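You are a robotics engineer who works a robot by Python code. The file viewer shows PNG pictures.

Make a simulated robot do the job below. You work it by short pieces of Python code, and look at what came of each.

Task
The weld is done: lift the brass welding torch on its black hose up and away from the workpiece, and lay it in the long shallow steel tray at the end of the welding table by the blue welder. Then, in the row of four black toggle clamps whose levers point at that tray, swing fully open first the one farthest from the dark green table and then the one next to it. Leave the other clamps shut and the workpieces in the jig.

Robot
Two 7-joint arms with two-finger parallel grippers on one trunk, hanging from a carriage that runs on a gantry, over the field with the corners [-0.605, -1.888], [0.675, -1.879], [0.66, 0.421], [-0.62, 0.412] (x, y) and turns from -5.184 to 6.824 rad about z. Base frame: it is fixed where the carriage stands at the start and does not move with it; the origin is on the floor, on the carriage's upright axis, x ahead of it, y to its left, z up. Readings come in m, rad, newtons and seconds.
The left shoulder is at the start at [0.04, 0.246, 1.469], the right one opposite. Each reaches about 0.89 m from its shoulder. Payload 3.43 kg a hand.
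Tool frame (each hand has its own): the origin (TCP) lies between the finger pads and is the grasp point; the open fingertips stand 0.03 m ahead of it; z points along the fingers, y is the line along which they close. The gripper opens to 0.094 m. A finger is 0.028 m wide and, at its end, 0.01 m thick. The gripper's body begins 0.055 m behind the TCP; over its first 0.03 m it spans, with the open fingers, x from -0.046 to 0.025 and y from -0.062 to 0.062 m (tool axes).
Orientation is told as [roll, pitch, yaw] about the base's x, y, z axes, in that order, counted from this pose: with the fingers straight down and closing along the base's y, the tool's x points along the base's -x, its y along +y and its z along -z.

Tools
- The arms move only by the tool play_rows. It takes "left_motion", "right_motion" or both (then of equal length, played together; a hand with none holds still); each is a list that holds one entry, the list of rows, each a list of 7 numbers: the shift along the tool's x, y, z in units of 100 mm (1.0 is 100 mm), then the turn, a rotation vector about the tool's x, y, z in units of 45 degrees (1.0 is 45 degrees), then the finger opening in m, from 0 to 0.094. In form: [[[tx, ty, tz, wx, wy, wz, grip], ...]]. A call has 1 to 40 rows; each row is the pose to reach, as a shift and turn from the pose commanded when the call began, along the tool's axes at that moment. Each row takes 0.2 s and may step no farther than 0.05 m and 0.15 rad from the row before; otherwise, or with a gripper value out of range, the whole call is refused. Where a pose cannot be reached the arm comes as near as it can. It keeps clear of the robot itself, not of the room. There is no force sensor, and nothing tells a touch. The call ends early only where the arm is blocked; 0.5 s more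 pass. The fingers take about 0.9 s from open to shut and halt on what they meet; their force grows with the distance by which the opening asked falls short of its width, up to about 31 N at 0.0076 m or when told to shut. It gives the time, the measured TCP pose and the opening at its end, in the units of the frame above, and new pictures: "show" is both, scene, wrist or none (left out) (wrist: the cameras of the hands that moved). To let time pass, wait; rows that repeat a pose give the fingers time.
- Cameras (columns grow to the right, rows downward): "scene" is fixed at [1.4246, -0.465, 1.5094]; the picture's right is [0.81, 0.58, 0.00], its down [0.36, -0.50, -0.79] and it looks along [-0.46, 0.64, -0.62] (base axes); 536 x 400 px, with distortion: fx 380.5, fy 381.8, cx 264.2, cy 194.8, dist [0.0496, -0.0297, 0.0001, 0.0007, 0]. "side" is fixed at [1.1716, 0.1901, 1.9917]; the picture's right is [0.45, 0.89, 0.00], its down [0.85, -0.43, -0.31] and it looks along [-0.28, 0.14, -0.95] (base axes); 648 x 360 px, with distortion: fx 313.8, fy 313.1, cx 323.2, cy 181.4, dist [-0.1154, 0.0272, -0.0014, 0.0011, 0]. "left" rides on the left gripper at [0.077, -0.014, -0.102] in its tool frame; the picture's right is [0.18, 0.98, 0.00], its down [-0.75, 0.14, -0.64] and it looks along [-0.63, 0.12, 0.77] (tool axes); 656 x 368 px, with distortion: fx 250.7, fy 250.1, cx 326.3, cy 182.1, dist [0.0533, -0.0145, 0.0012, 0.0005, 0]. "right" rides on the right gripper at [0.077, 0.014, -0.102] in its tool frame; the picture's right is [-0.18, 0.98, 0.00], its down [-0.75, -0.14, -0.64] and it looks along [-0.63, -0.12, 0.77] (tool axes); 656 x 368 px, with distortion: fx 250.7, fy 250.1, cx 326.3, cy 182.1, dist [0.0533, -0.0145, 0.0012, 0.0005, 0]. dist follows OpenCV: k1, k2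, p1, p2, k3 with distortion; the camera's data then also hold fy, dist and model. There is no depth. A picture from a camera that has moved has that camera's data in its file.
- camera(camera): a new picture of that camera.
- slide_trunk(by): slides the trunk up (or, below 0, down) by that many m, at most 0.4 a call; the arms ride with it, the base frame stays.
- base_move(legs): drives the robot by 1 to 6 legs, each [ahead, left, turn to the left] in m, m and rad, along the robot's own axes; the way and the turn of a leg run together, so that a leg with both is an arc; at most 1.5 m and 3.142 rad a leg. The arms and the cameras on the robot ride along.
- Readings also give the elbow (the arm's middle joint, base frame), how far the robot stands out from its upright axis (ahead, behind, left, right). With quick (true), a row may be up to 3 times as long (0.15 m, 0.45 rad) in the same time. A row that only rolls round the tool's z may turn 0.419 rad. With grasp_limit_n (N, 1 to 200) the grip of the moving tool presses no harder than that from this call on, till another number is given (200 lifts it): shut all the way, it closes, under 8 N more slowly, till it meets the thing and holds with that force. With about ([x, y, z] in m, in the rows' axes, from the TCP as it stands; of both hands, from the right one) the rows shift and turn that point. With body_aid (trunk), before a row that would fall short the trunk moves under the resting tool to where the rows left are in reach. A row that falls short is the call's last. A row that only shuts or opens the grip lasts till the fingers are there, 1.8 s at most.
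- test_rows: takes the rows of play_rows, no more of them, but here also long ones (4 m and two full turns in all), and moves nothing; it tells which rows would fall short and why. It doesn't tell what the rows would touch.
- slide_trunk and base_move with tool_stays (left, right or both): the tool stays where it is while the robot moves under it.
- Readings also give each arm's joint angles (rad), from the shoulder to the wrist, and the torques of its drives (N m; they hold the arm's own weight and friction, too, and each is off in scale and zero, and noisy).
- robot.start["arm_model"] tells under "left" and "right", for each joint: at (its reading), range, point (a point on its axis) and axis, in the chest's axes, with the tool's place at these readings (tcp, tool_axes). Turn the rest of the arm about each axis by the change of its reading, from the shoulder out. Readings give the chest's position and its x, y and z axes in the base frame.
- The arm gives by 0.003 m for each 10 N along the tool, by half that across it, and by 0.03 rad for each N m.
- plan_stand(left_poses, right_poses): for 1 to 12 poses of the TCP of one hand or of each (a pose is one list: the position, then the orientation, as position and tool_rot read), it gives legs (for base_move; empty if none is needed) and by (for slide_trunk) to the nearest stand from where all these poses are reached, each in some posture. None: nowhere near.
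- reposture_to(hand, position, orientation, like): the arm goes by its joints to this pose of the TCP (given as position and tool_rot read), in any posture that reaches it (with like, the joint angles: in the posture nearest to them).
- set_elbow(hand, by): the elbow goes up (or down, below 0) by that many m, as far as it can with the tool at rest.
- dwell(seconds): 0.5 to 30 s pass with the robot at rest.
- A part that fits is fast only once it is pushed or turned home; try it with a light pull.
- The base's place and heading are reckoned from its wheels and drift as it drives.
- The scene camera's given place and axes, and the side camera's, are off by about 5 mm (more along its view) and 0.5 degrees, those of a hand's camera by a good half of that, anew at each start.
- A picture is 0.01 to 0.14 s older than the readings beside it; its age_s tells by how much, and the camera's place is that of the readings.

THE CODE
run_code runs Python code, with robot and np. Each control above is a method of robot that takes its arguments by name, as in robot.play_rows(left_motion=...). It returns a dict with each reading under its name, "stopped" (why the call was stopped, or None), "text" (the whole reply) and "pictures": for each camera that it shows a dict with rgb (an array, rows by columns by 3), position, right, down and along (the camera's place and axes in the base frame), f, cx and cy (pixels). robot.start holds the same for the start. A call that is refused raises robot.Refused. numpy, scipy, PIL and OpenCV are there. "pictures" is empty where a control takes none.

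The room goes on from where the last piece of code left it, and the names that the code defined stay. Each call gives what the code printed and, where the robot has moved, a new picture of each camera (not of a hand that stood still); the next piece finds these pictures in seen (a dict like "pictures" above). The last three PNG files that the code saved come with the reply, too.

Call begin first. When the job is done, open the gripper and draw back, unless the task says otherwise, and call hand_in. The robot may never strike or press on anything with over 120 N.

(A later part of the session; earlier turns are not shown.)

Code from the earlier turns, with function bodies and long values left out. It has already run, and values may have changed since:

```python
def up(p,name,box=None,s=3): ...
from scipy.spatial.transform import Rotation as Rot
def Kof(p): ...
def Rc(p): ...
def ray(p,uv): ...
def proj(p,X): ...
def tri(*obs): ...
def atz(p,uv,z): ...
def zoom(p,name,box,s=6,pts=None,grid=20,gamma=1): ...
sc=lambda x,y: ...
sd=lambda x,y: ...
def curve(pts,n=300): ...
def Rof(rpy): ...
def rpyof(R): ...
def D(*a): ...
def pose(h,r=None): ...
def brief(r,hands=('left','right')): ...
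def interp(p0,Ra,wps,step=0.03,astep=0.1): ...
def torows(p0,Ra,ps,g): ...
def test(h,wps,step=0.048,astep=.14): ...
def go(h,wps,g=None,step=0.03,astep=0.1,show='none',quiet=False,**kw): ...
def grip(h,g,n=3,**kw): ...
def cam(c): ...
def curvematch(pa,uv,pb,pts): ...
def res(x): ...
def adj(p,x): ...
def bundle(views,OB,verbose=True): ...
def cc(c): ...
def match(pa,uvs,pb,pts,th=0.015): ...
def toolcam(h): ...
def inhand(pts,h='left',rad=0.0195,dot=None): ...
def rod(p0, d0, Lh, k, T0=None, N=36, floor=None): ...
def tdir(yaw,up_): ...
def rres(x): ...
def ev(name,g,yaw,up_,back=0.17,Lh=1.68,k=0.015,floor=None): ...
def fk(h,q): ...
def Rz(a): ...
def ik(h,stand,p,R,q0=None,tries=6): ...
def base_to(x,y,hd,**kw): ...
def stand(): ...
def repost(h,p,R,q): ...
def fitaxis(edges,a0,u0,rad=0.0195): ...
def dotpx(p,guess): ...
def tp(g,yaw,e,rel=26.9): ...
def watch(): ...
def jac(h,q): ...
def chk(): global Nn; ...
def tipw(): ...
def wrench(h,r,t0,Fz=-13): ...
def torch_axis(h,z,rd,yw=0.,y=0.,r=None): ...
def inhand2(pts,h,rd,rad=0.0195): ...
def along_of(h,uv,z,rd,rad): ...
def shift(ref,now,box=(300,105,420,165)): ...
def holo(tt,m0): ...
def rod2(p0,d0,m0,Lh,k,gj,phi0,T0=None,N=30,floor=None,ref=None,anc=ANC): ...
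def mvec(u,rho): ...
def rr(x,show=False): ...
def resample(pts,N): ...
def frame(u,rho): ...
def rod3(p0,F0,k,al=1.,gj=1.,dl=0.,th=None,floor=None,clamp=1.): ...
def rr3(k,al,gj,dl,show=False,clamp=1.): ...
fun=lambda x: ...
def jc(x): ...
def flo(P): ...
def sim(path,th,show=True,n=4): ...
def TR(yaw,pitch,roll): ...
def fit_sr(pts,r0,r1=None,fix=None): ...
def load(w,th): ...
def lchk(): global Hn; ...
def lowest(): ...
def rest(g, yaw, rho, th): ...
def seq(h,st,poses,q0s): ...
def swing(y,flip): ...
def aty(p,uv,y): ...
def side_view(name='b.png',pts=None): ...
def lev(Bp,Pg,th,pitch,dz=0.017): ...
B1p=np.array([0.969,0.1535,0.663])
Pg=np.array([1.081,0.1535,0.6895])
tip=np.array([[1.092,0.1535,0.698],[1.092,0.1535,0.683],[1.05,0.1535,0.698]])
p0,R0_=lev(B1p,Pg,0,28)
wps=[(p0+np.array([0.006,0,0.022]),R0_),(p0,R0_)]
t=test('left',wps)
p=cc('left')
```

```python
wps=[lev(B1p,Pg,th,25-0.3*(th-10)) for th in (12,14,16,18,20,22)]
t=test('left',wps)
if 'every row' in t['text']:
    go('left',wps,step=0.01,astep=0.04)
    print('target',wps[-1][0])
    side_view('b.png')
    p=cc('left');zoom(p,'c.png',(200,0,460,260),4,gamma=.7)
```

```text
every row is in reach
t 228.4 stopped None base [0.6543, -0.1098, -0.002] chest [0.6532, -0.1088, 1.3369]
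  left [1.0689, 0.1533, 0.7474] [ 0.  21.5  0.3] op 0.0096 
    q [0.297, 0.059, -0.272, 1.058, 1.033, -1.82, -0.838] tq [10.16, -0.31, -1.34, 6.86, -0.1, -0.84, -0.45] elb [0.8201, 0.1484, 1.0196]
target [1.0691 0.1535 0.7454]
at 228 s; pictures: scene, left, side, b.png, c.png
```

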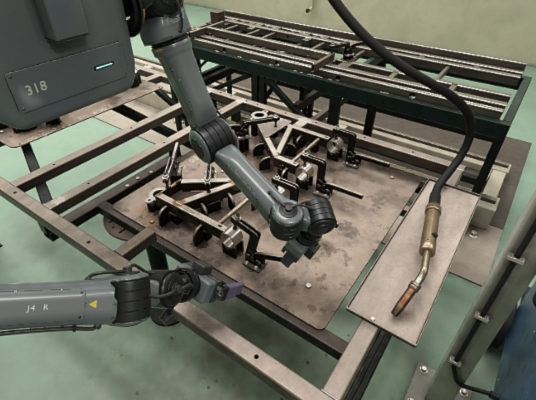

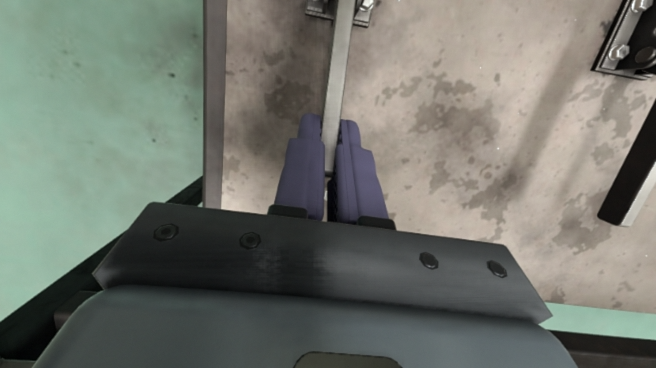

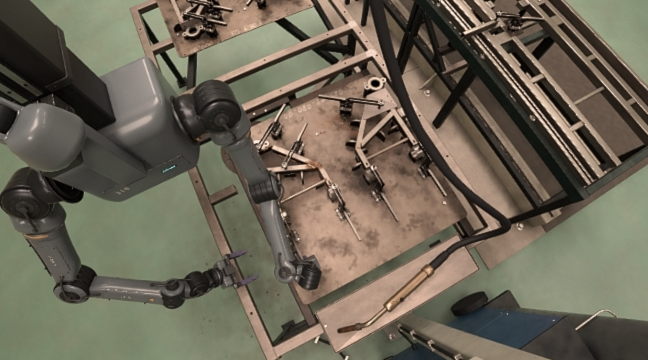

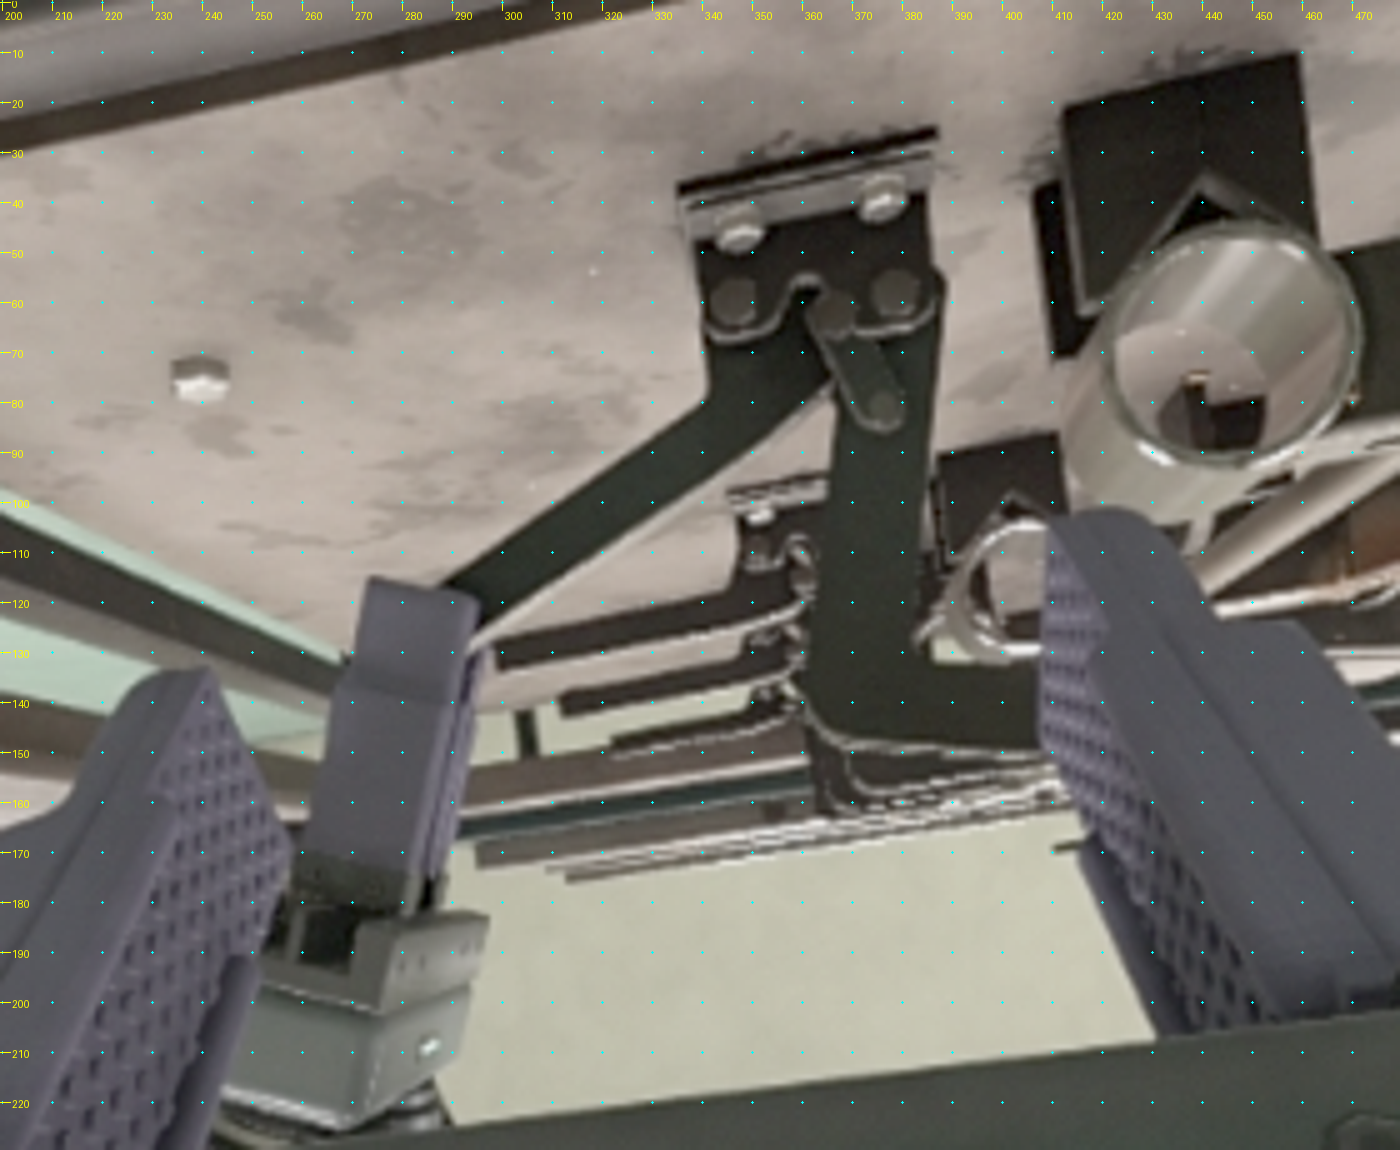

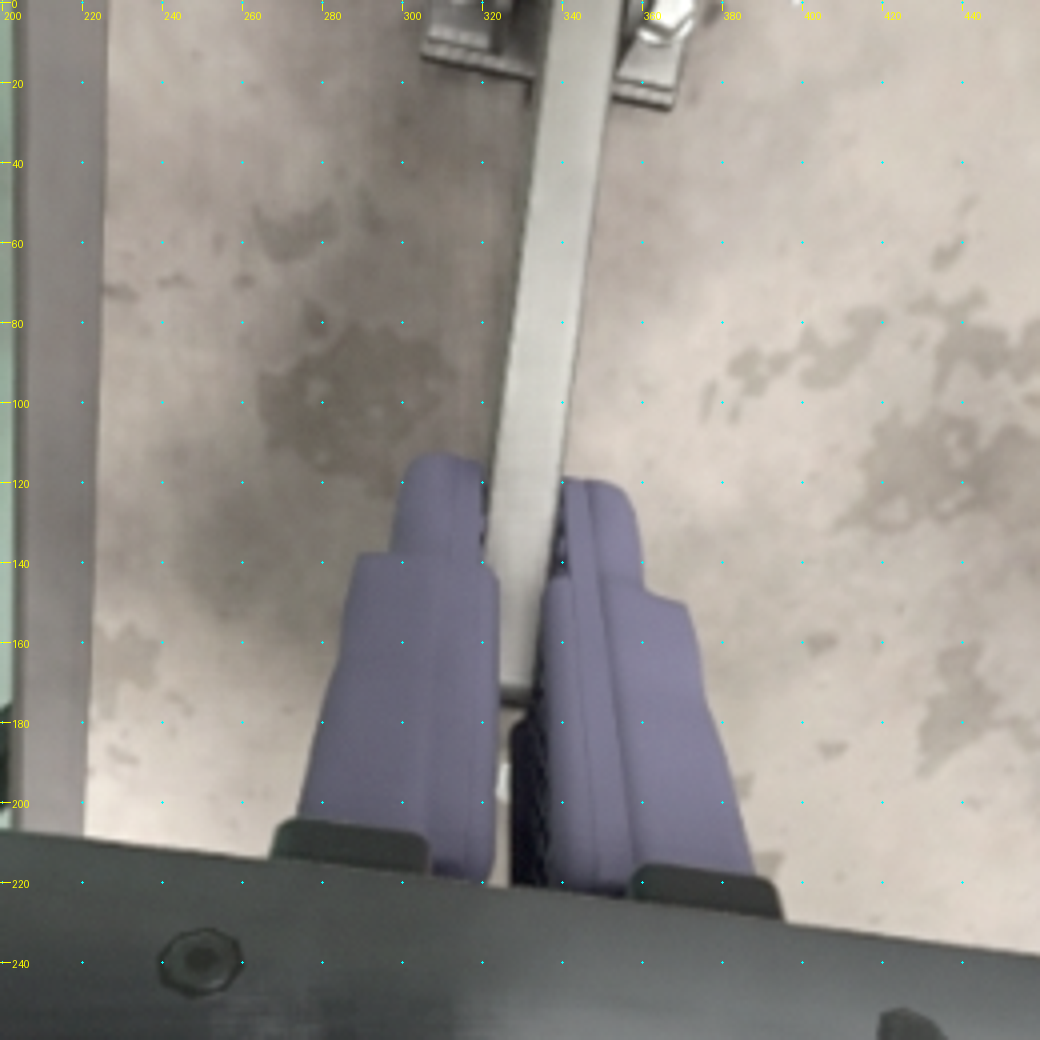

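```python
r=robot.slide_trunk(by=0.06,tool_stays='both');brief(r)
wps=[lev(B1p,Pg,th,21.5+0.2*(th-22)) for th in (24,26,28,30)]
t=test('left',wps)
if 'every row' in t['text']:
    go('left',wps,step=0.01,astep=0.04)
    print('target',wps[-1][0])
    side_view('b.png')
    p=cc('left');zoom(p,'c.png',(200,0,460,260),4,gamma=.7)
```

```text
t 229.9 stopped None base [0.6543, -0.1098, -0.002] chest [0.6521, -0.1083, 1.395]
  left [1.0689, 0.1533, 0.7472] [-0.1 21.5  0.2] op 0.0096 
    q [0.372, -0.072, -0.003, 0.782, 0.874, -1.506, -0.82] tq [10.56, -1.84, -2.33, 6.56, 0.3, -0.99, -0.51] elb [0.8456, 0.1098, 1.089]
  right [0.9913, -0.0517, 0.8007] [ -0.2 -52.   90.2] op 0.0942 
    q [0.513, 0.417, -1.408, 1.337, -0.464, 0.037, 0.367] tq [16.75, -0.55, 8.47, 4.56, 0.33, 1.16, 0.07] elb [0.8533, -0.4644, 1.116]
every row is in reach
t 231.0 stopped None base [0.6543, -0.1098, -0.002] chest [0.6523, -0.1085, 1.3952]
  left [1.0605, 0.154, 0.7591] [-0.1 22.7  0.3] op 0.0095 
    q [0.342, -0.045, -0.075, 0.845, 0.937, -1.595, -0.846] tq [9.97, -0.57, -1.73, 6.13, 0.15, -0.97, -0.6] elb [0.8368, 0.124, 1.086]
target [1.0594 0.1535 0.7576]
at 231 s; pictures: scene, left, side, b.png, c.png
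```

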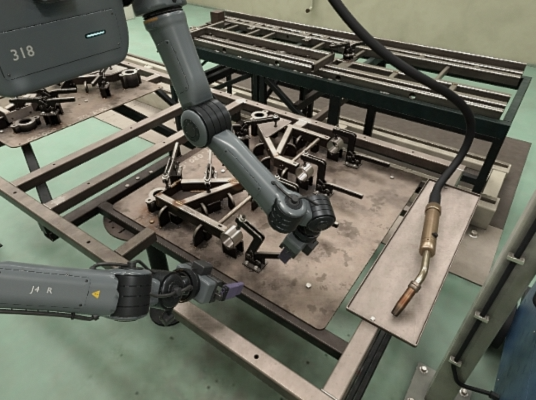

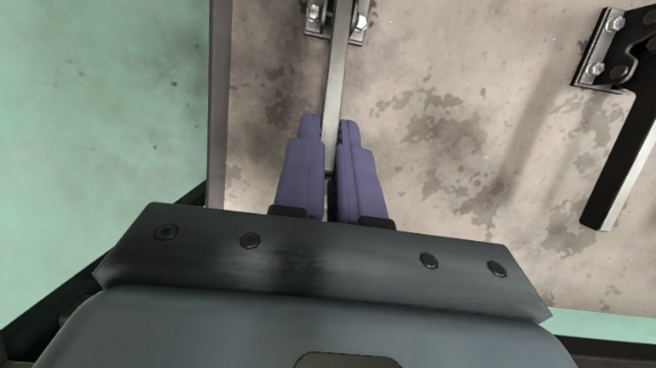

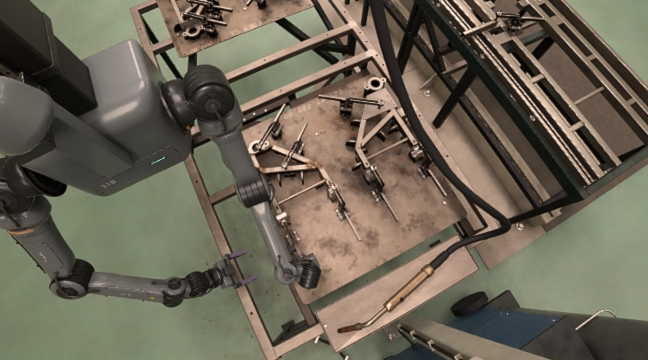

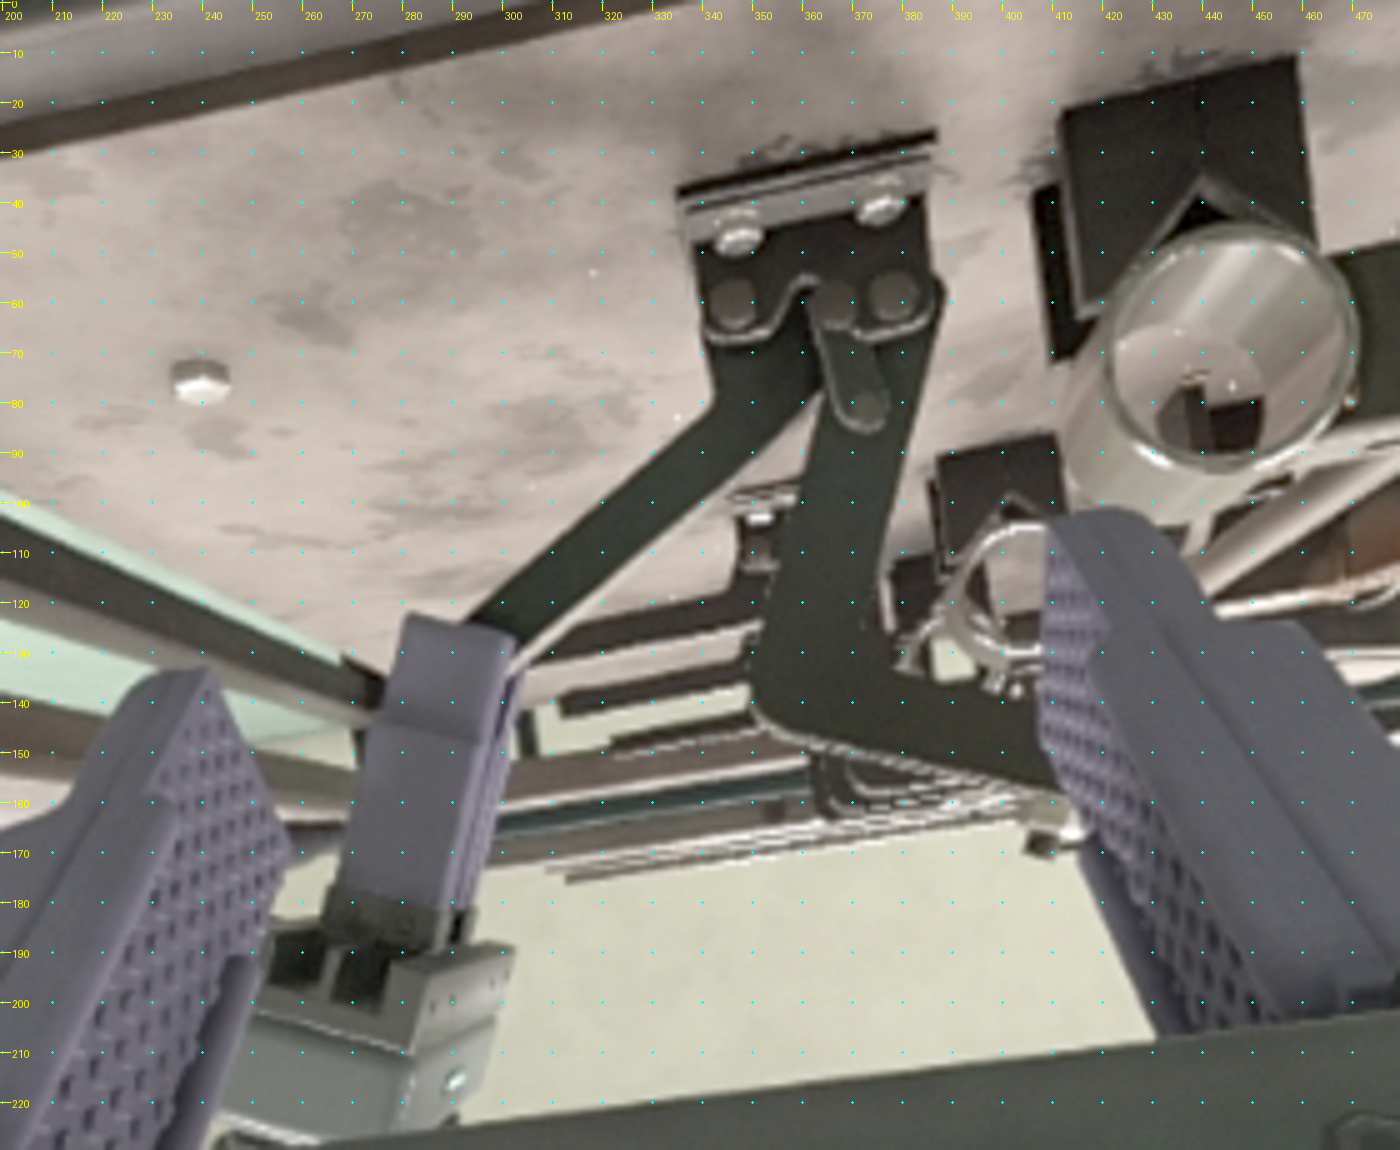

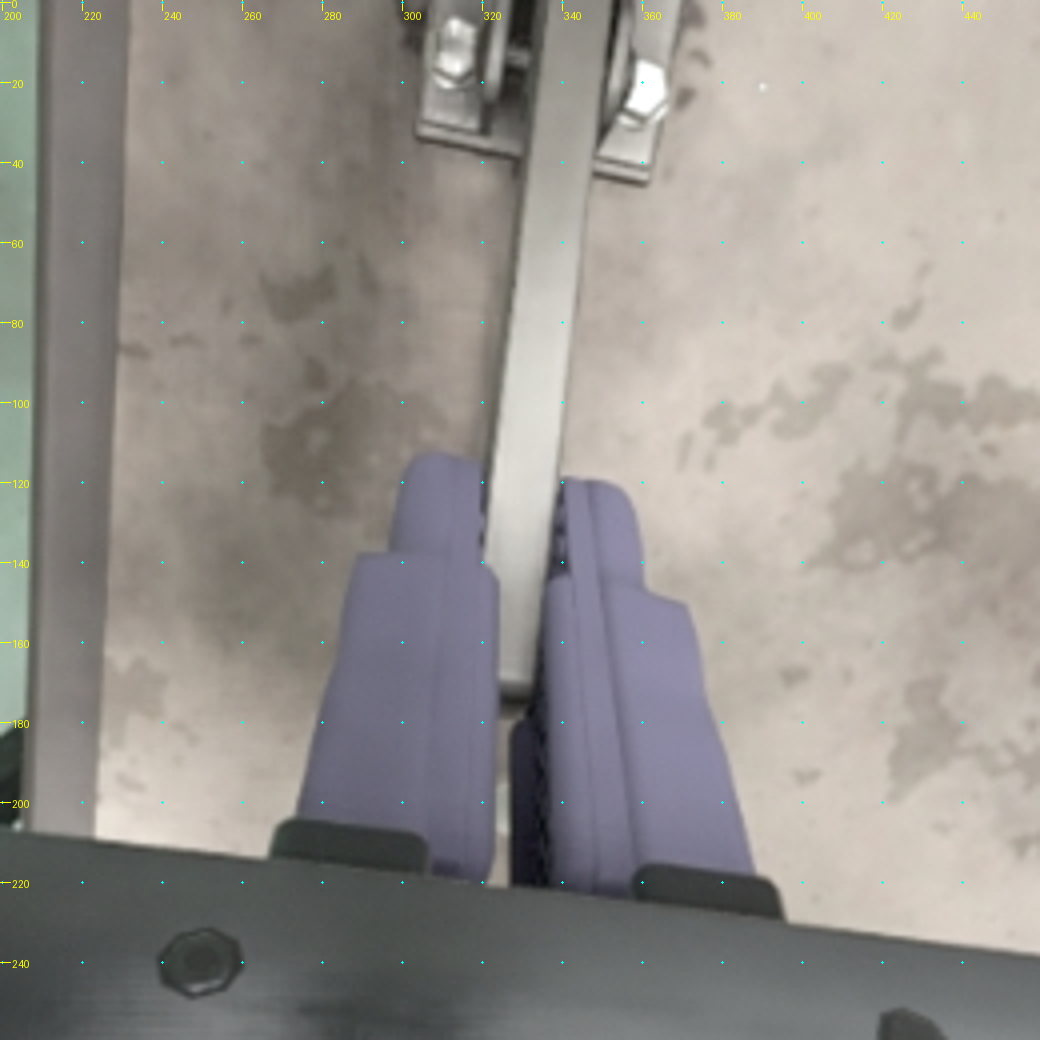

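```python
wps=[lev(B1p,Pg,th,23+0.4*(th-30)) for th in (32,34,36)]
t=test('left',wps)
if 'every row' in t['text']:
    go('left',wps,step=0.01,astep=0.04)
    print('target',wps[-1][0])
    side_view('b.png')
    p=cc('left');zoom(p,'c.png',(200,0,460,260),4,gamma=.7)
```

```text
every row is in reach
t 232.1 stopped None base [0.6543, -0.1098, -0.002] chest [0.6526, -0.1084, 1.3952]
  left [1.0531, 0.1528, 0.7669] [-0.1 25.3  0.1] op 0.0097 
    q [0.337, -0.017, -0.145, 0.859, 0.97, -1.682, -0.852] tq [7.71, 0.01, -1.56, 4.92, 0.01, -0.95, -0.67] elb [0.8359, 0.1264, 1.0836]
target [1.0513 0.1535 0.7656]
at 232 s; pictures: scene, left, side, b.png, c.png
```

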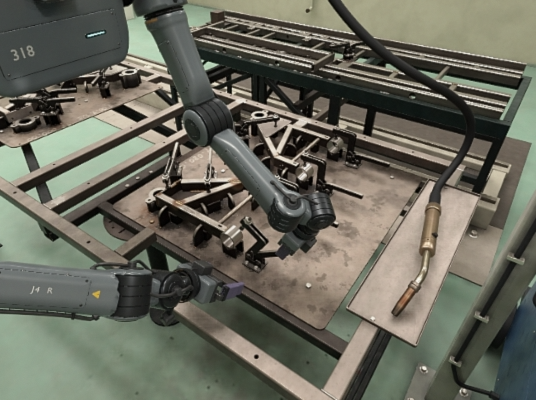

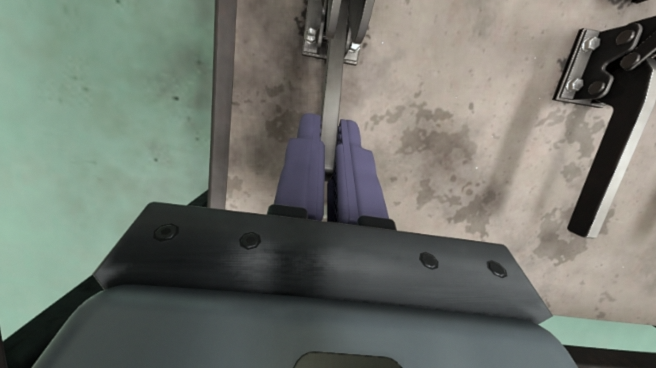

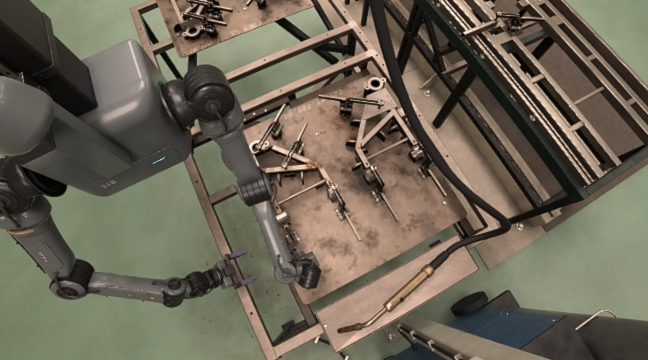

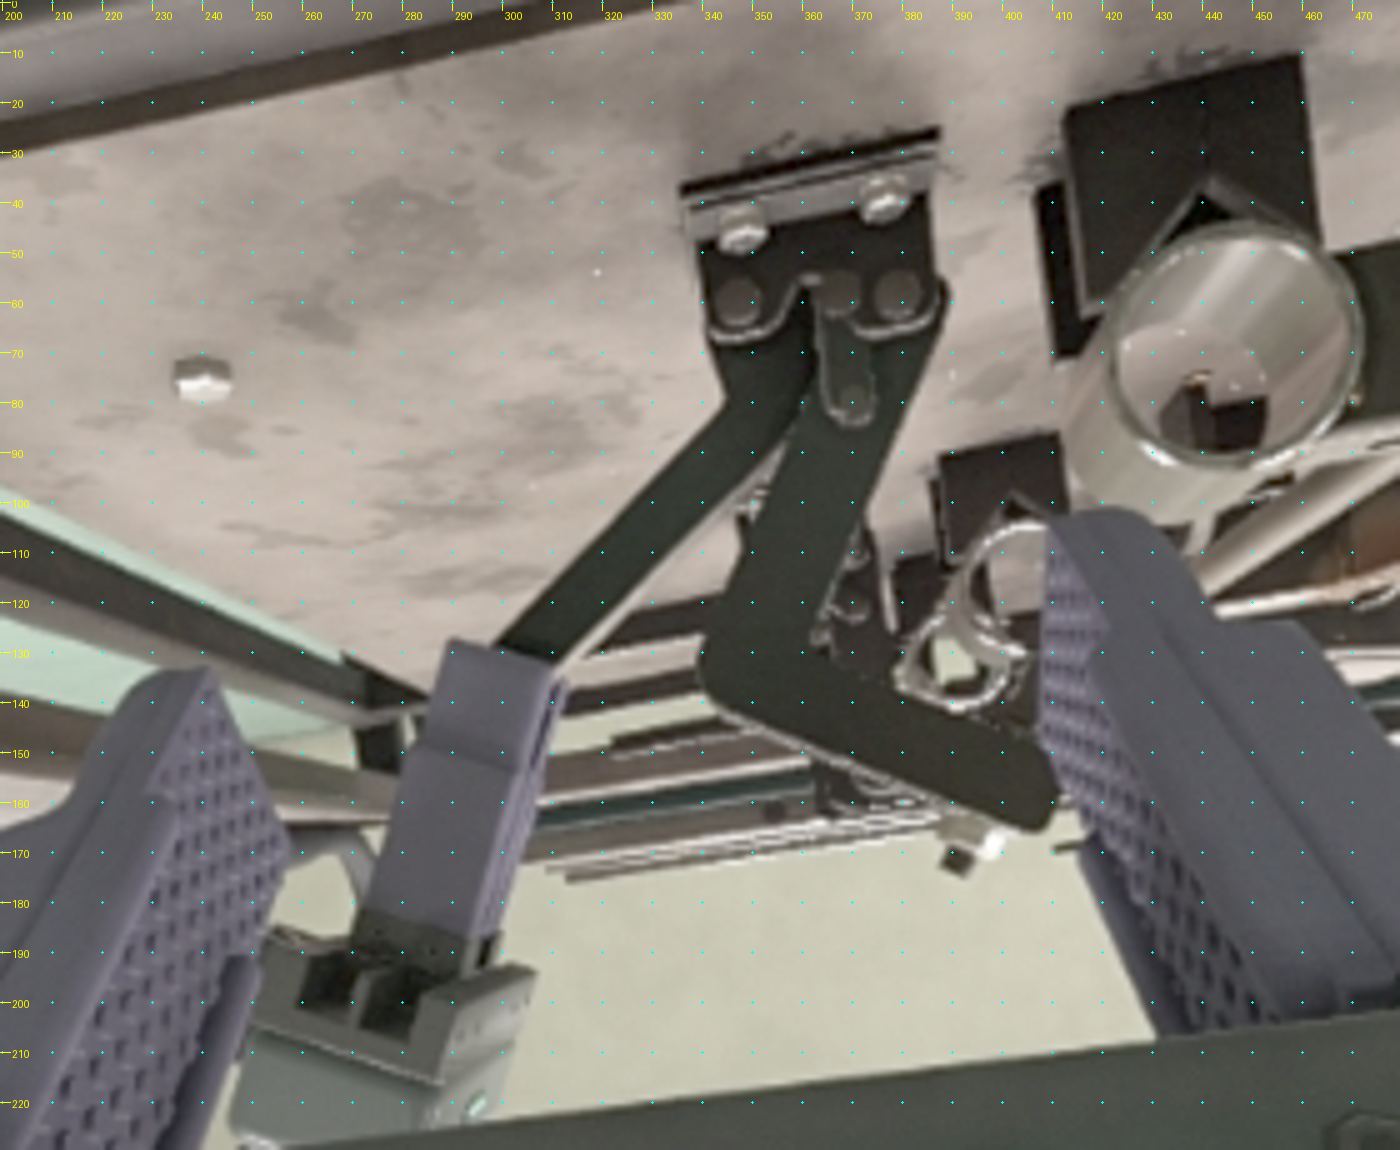

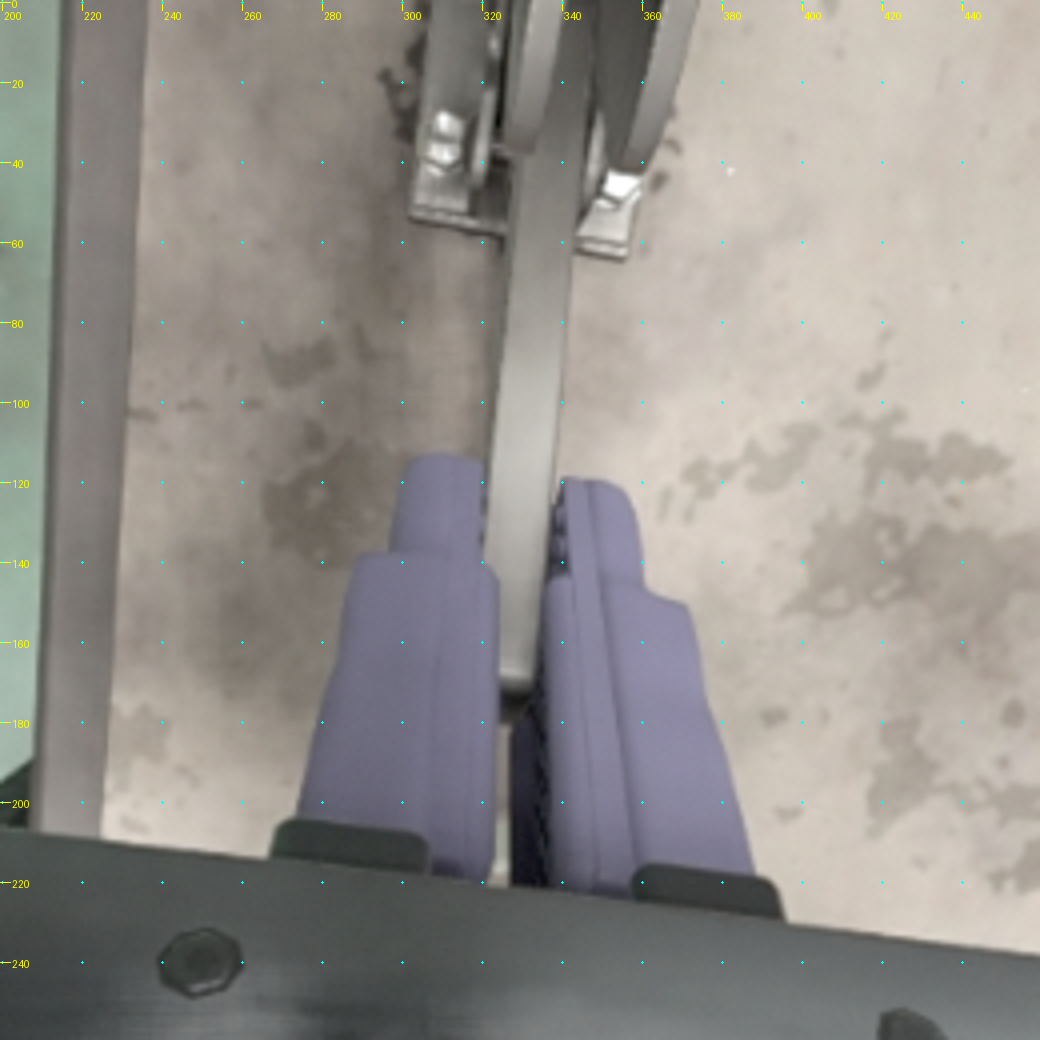

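```python
wps=[lev(B1p,Pg,th,25.4+0.4*(th-36)) for th in (38,39.5,41)]
t=test('left',wps)
if 'every row' in t['text']:
    go('left',wps,step=0.01,astep=0.04)
    print('target',wps[-1][0])
    side_view('b.png')
    p=cc('left');zoom(p,'c.png',(200,0,460,260),4,gamma=.7)
```

```text
every row is in reach
t 232.9 stopped None base [0.6543, -0.1098, -0.002] chest [0.6545, -0.1084, 1.3945]
  left [1.0469, 0.1533, 0.7725] [-0.2 27.3  0.1] op 0.0097 
    q [0.328, 0.009, -0.201, 0.874, 0.995, -1.752, -0.852] tq [6.56, 2.33, -1.53, 4.25, -0.05, -0.66, -0.72] elb [0.8278, 0.1323, 1.0826]
target [1.044  0.1535 0.7716]
at 233 s; pictures: scene, left, side, b.png, c.png
```

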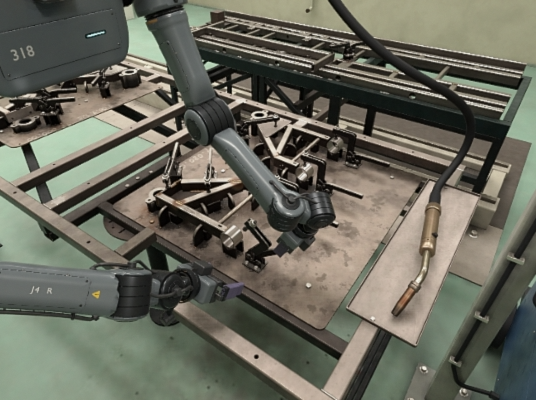

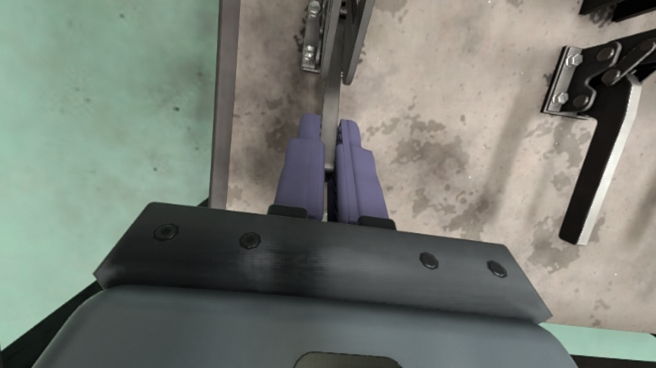

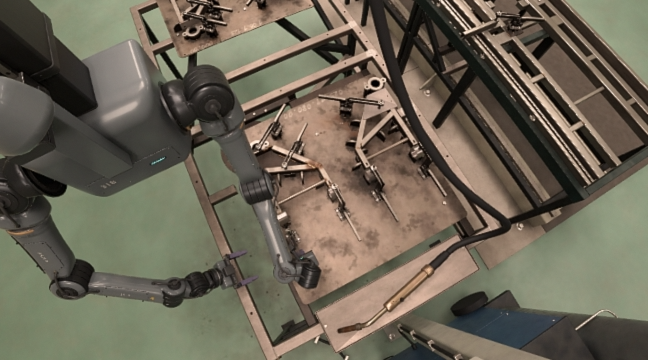

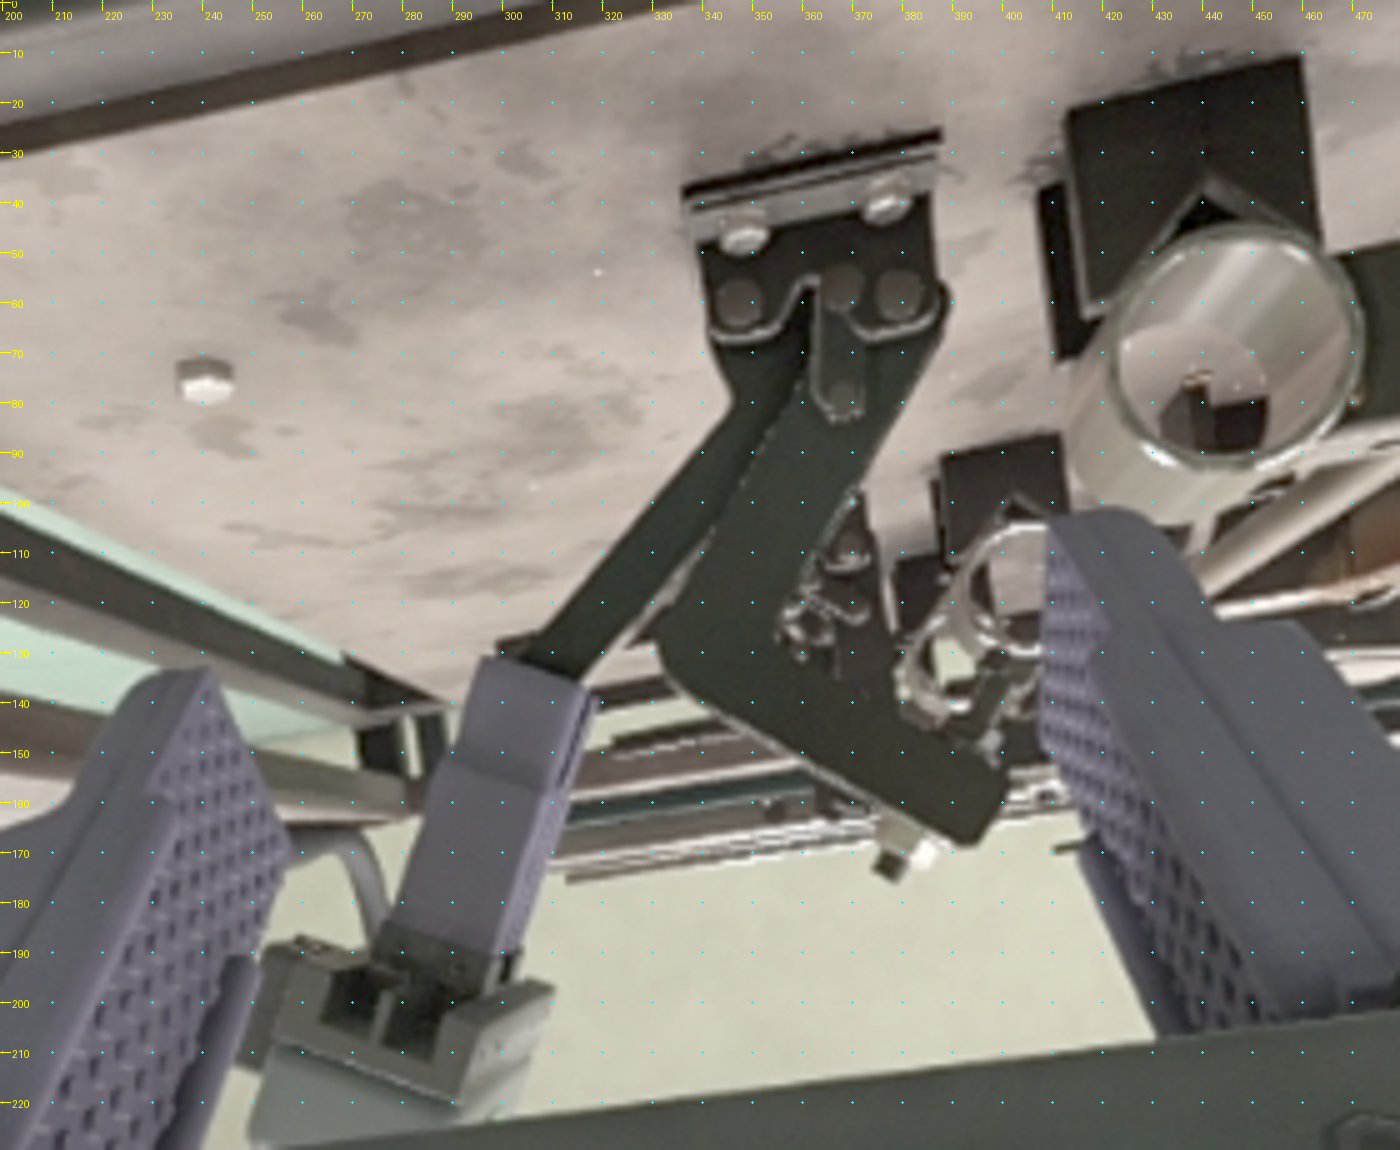

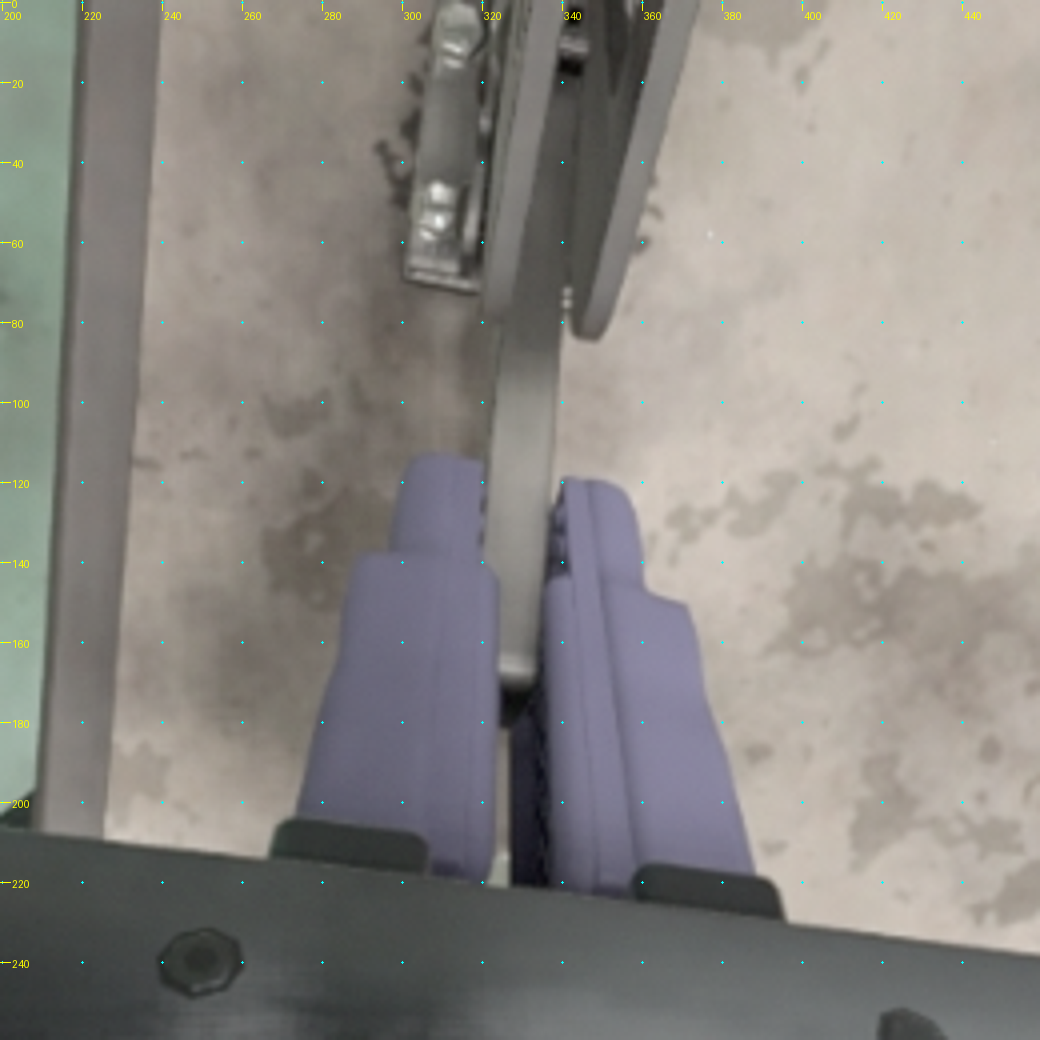

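```python
def levstate(Bp,dz=0.017):
    p,R=pose('left');P=p+dz*R[:,2];d=P-Bp
    print('grip point',P.round(4),'r',np.hypot(d[0],d[2]).round(4),'th',(np.degrees(np.arctan2(d[2],d[0]))-np.degrees(np.arctan2(0.0265,0.112))).round(1))
    return P
P=levstate(B1p)
p,R=pose('left')
def swing(Bp,dth,dpitch=0,dr=0,n=2,dz=0.017):
    p,R=pose('left');P=p+dz*R[:,2];w=[]
    for k in range(1,n+1):
        d=Rot.from_euler('y',-dth*k/n,degrees=True).apply(P-Bp); u=np.array([d[0],0,d[2]]);u/=np.linalg.norm(u)
        Rk=Rot.from_euler('y',dpitch*k/n,degrees=True).as_matrix()@R
        w.append((Bp+d+u*dr*k/n-dz*Rk[:,2],Rk))
    return w
wps=swing(B1p,2.5,0,0.0015)
t=test('left',wps)
if 'every row' in t['text']:
    go('left',wps,step=0.01,astep=0.04);levstate(B1p)
    side_view('b.png')
    p=cc('left');zoom(p,'c.png',(200,0,460,260),4,gamma=.7)
```

```text
grip point [1.0391 0.1532 0.7574] r 0.1176 th 40.1
every row is in reach
t 233.7 stopped None base [0.6543, -0.1098, -0.002] chest [0.6542, -0.1082, 1.3945]
  left [1.0415, 0.1529, 0.7767] [-0.1 27.5 -0.1] op 0.0097 
    q [0.309, 0.026, -0.236, 0.915, 1.016, -1.791, -0.855] tq [6.35, 1.66, -1.24, 4.99, -0.04, -0.72, -0.68] elb [0.8245, 0.1376, 1.0782]
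grip point [1.0336 0.1529 0.7616] r 0.1179 th 43.4
at 234 s; pictures: scene, left, side, b.png, c.png
```

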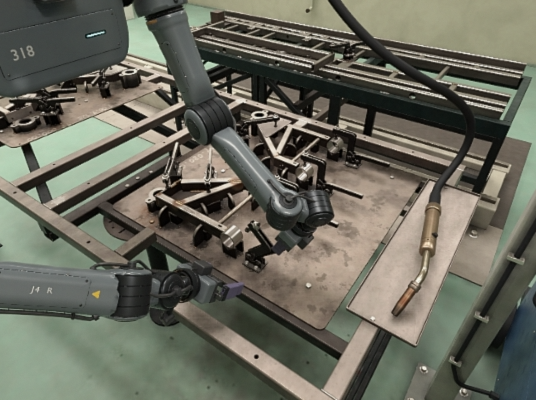

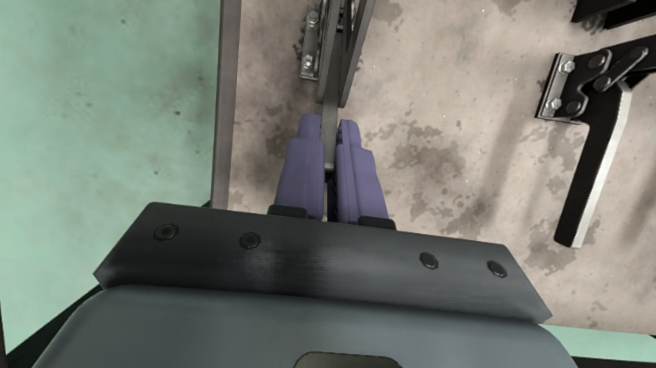

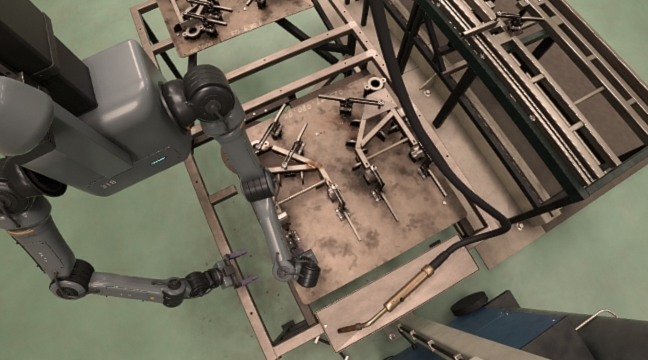

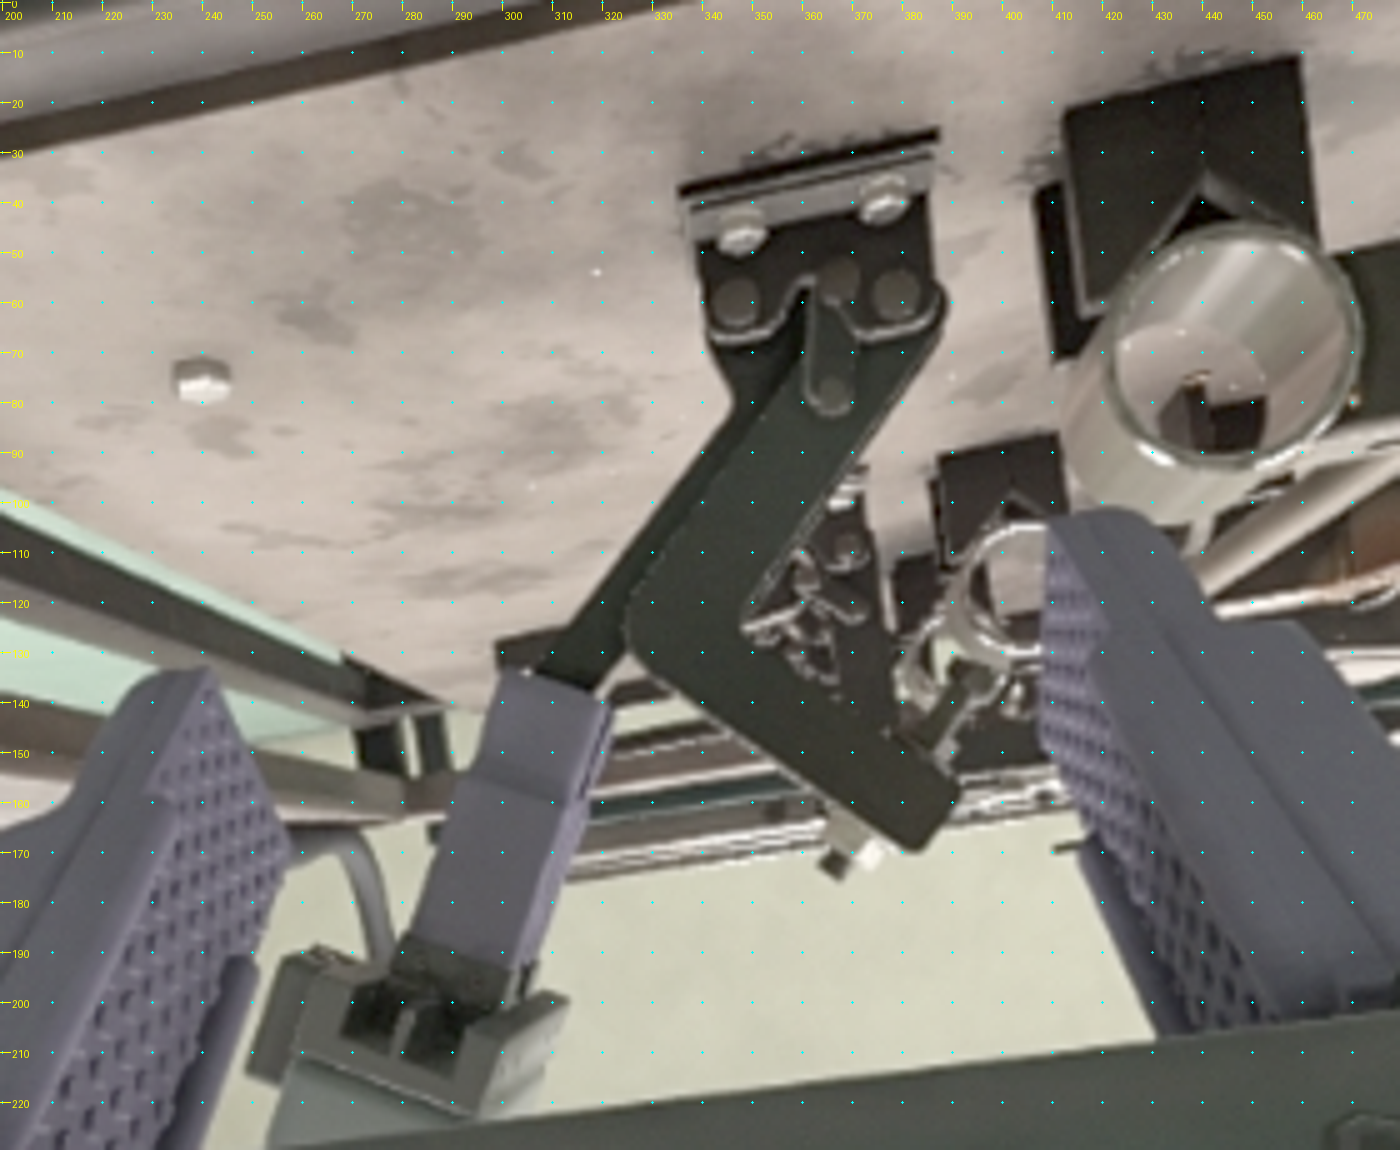

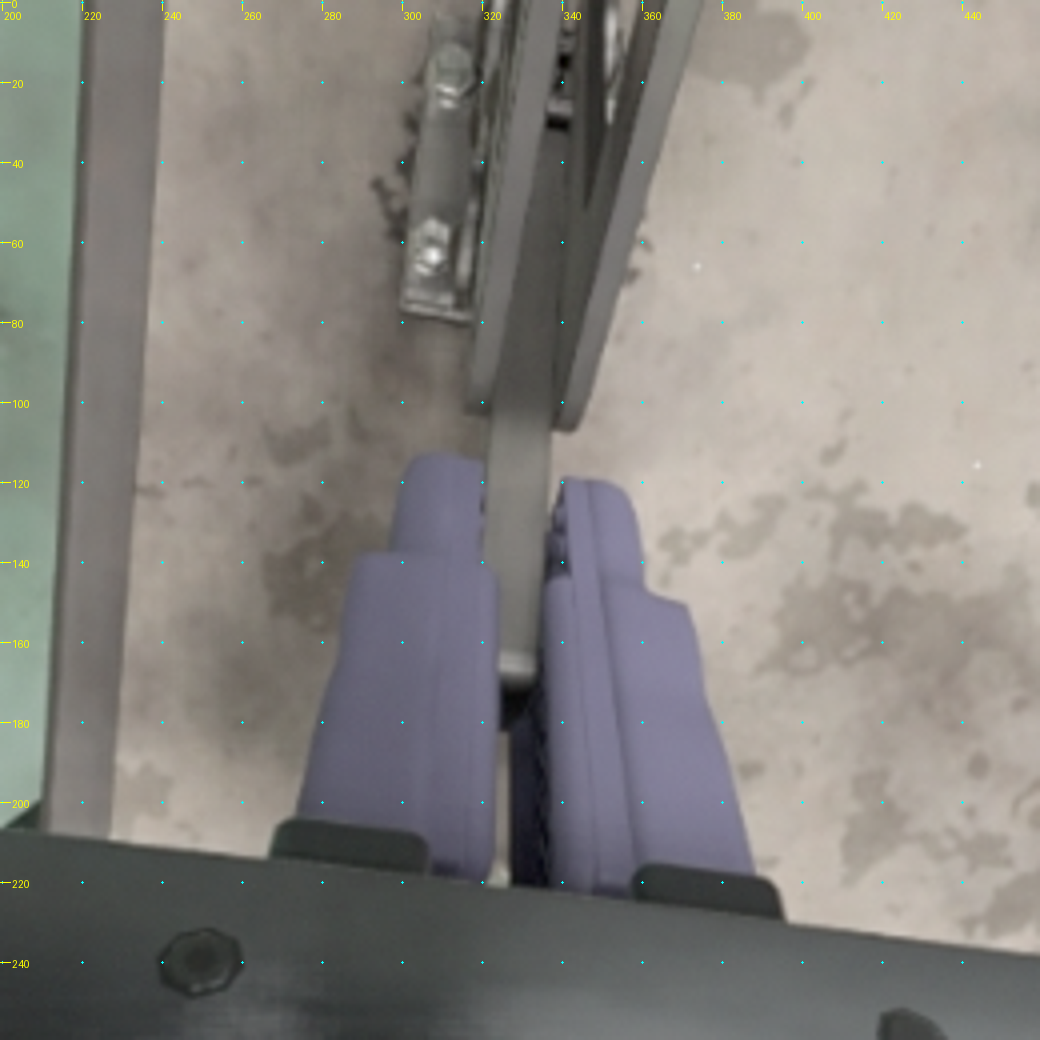

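```python
wps=swing(B1p,2.5,0,0.001)
t=test('left',wps)
if 'every row' in t['text']:
    go('left',wps,step=0.01,astep=0.04);levstate(B1p)
    side_view('b.png')
    p=cc('left');zoom(p,'c.png',(200,0,460,260),4,gamma=.7)
```

```text
every row is in reach
t 234.4 stopped None base [0.6543, -0.1098, -0.002] chest [0.6534, -0.1094, 1.3933]
  left [1.0367, 0.1528, 0.7793] [ 0.  27.7 -0.2] op 0.0097 
    q [0.291, 0.044, -0.264, 0.951, 1.031, -1.82, -0.857] tq [7.97, 2.7, -1.05, 5.1, -0.12, -0.54, -0.66] elb [0.8176, 0.1438, 1.0778]
grip point [1.0288 0.1528 0.7642] r 0.1176 th 46.1
at 234 s; pictures: scene, left, side, b.png, c.png
```

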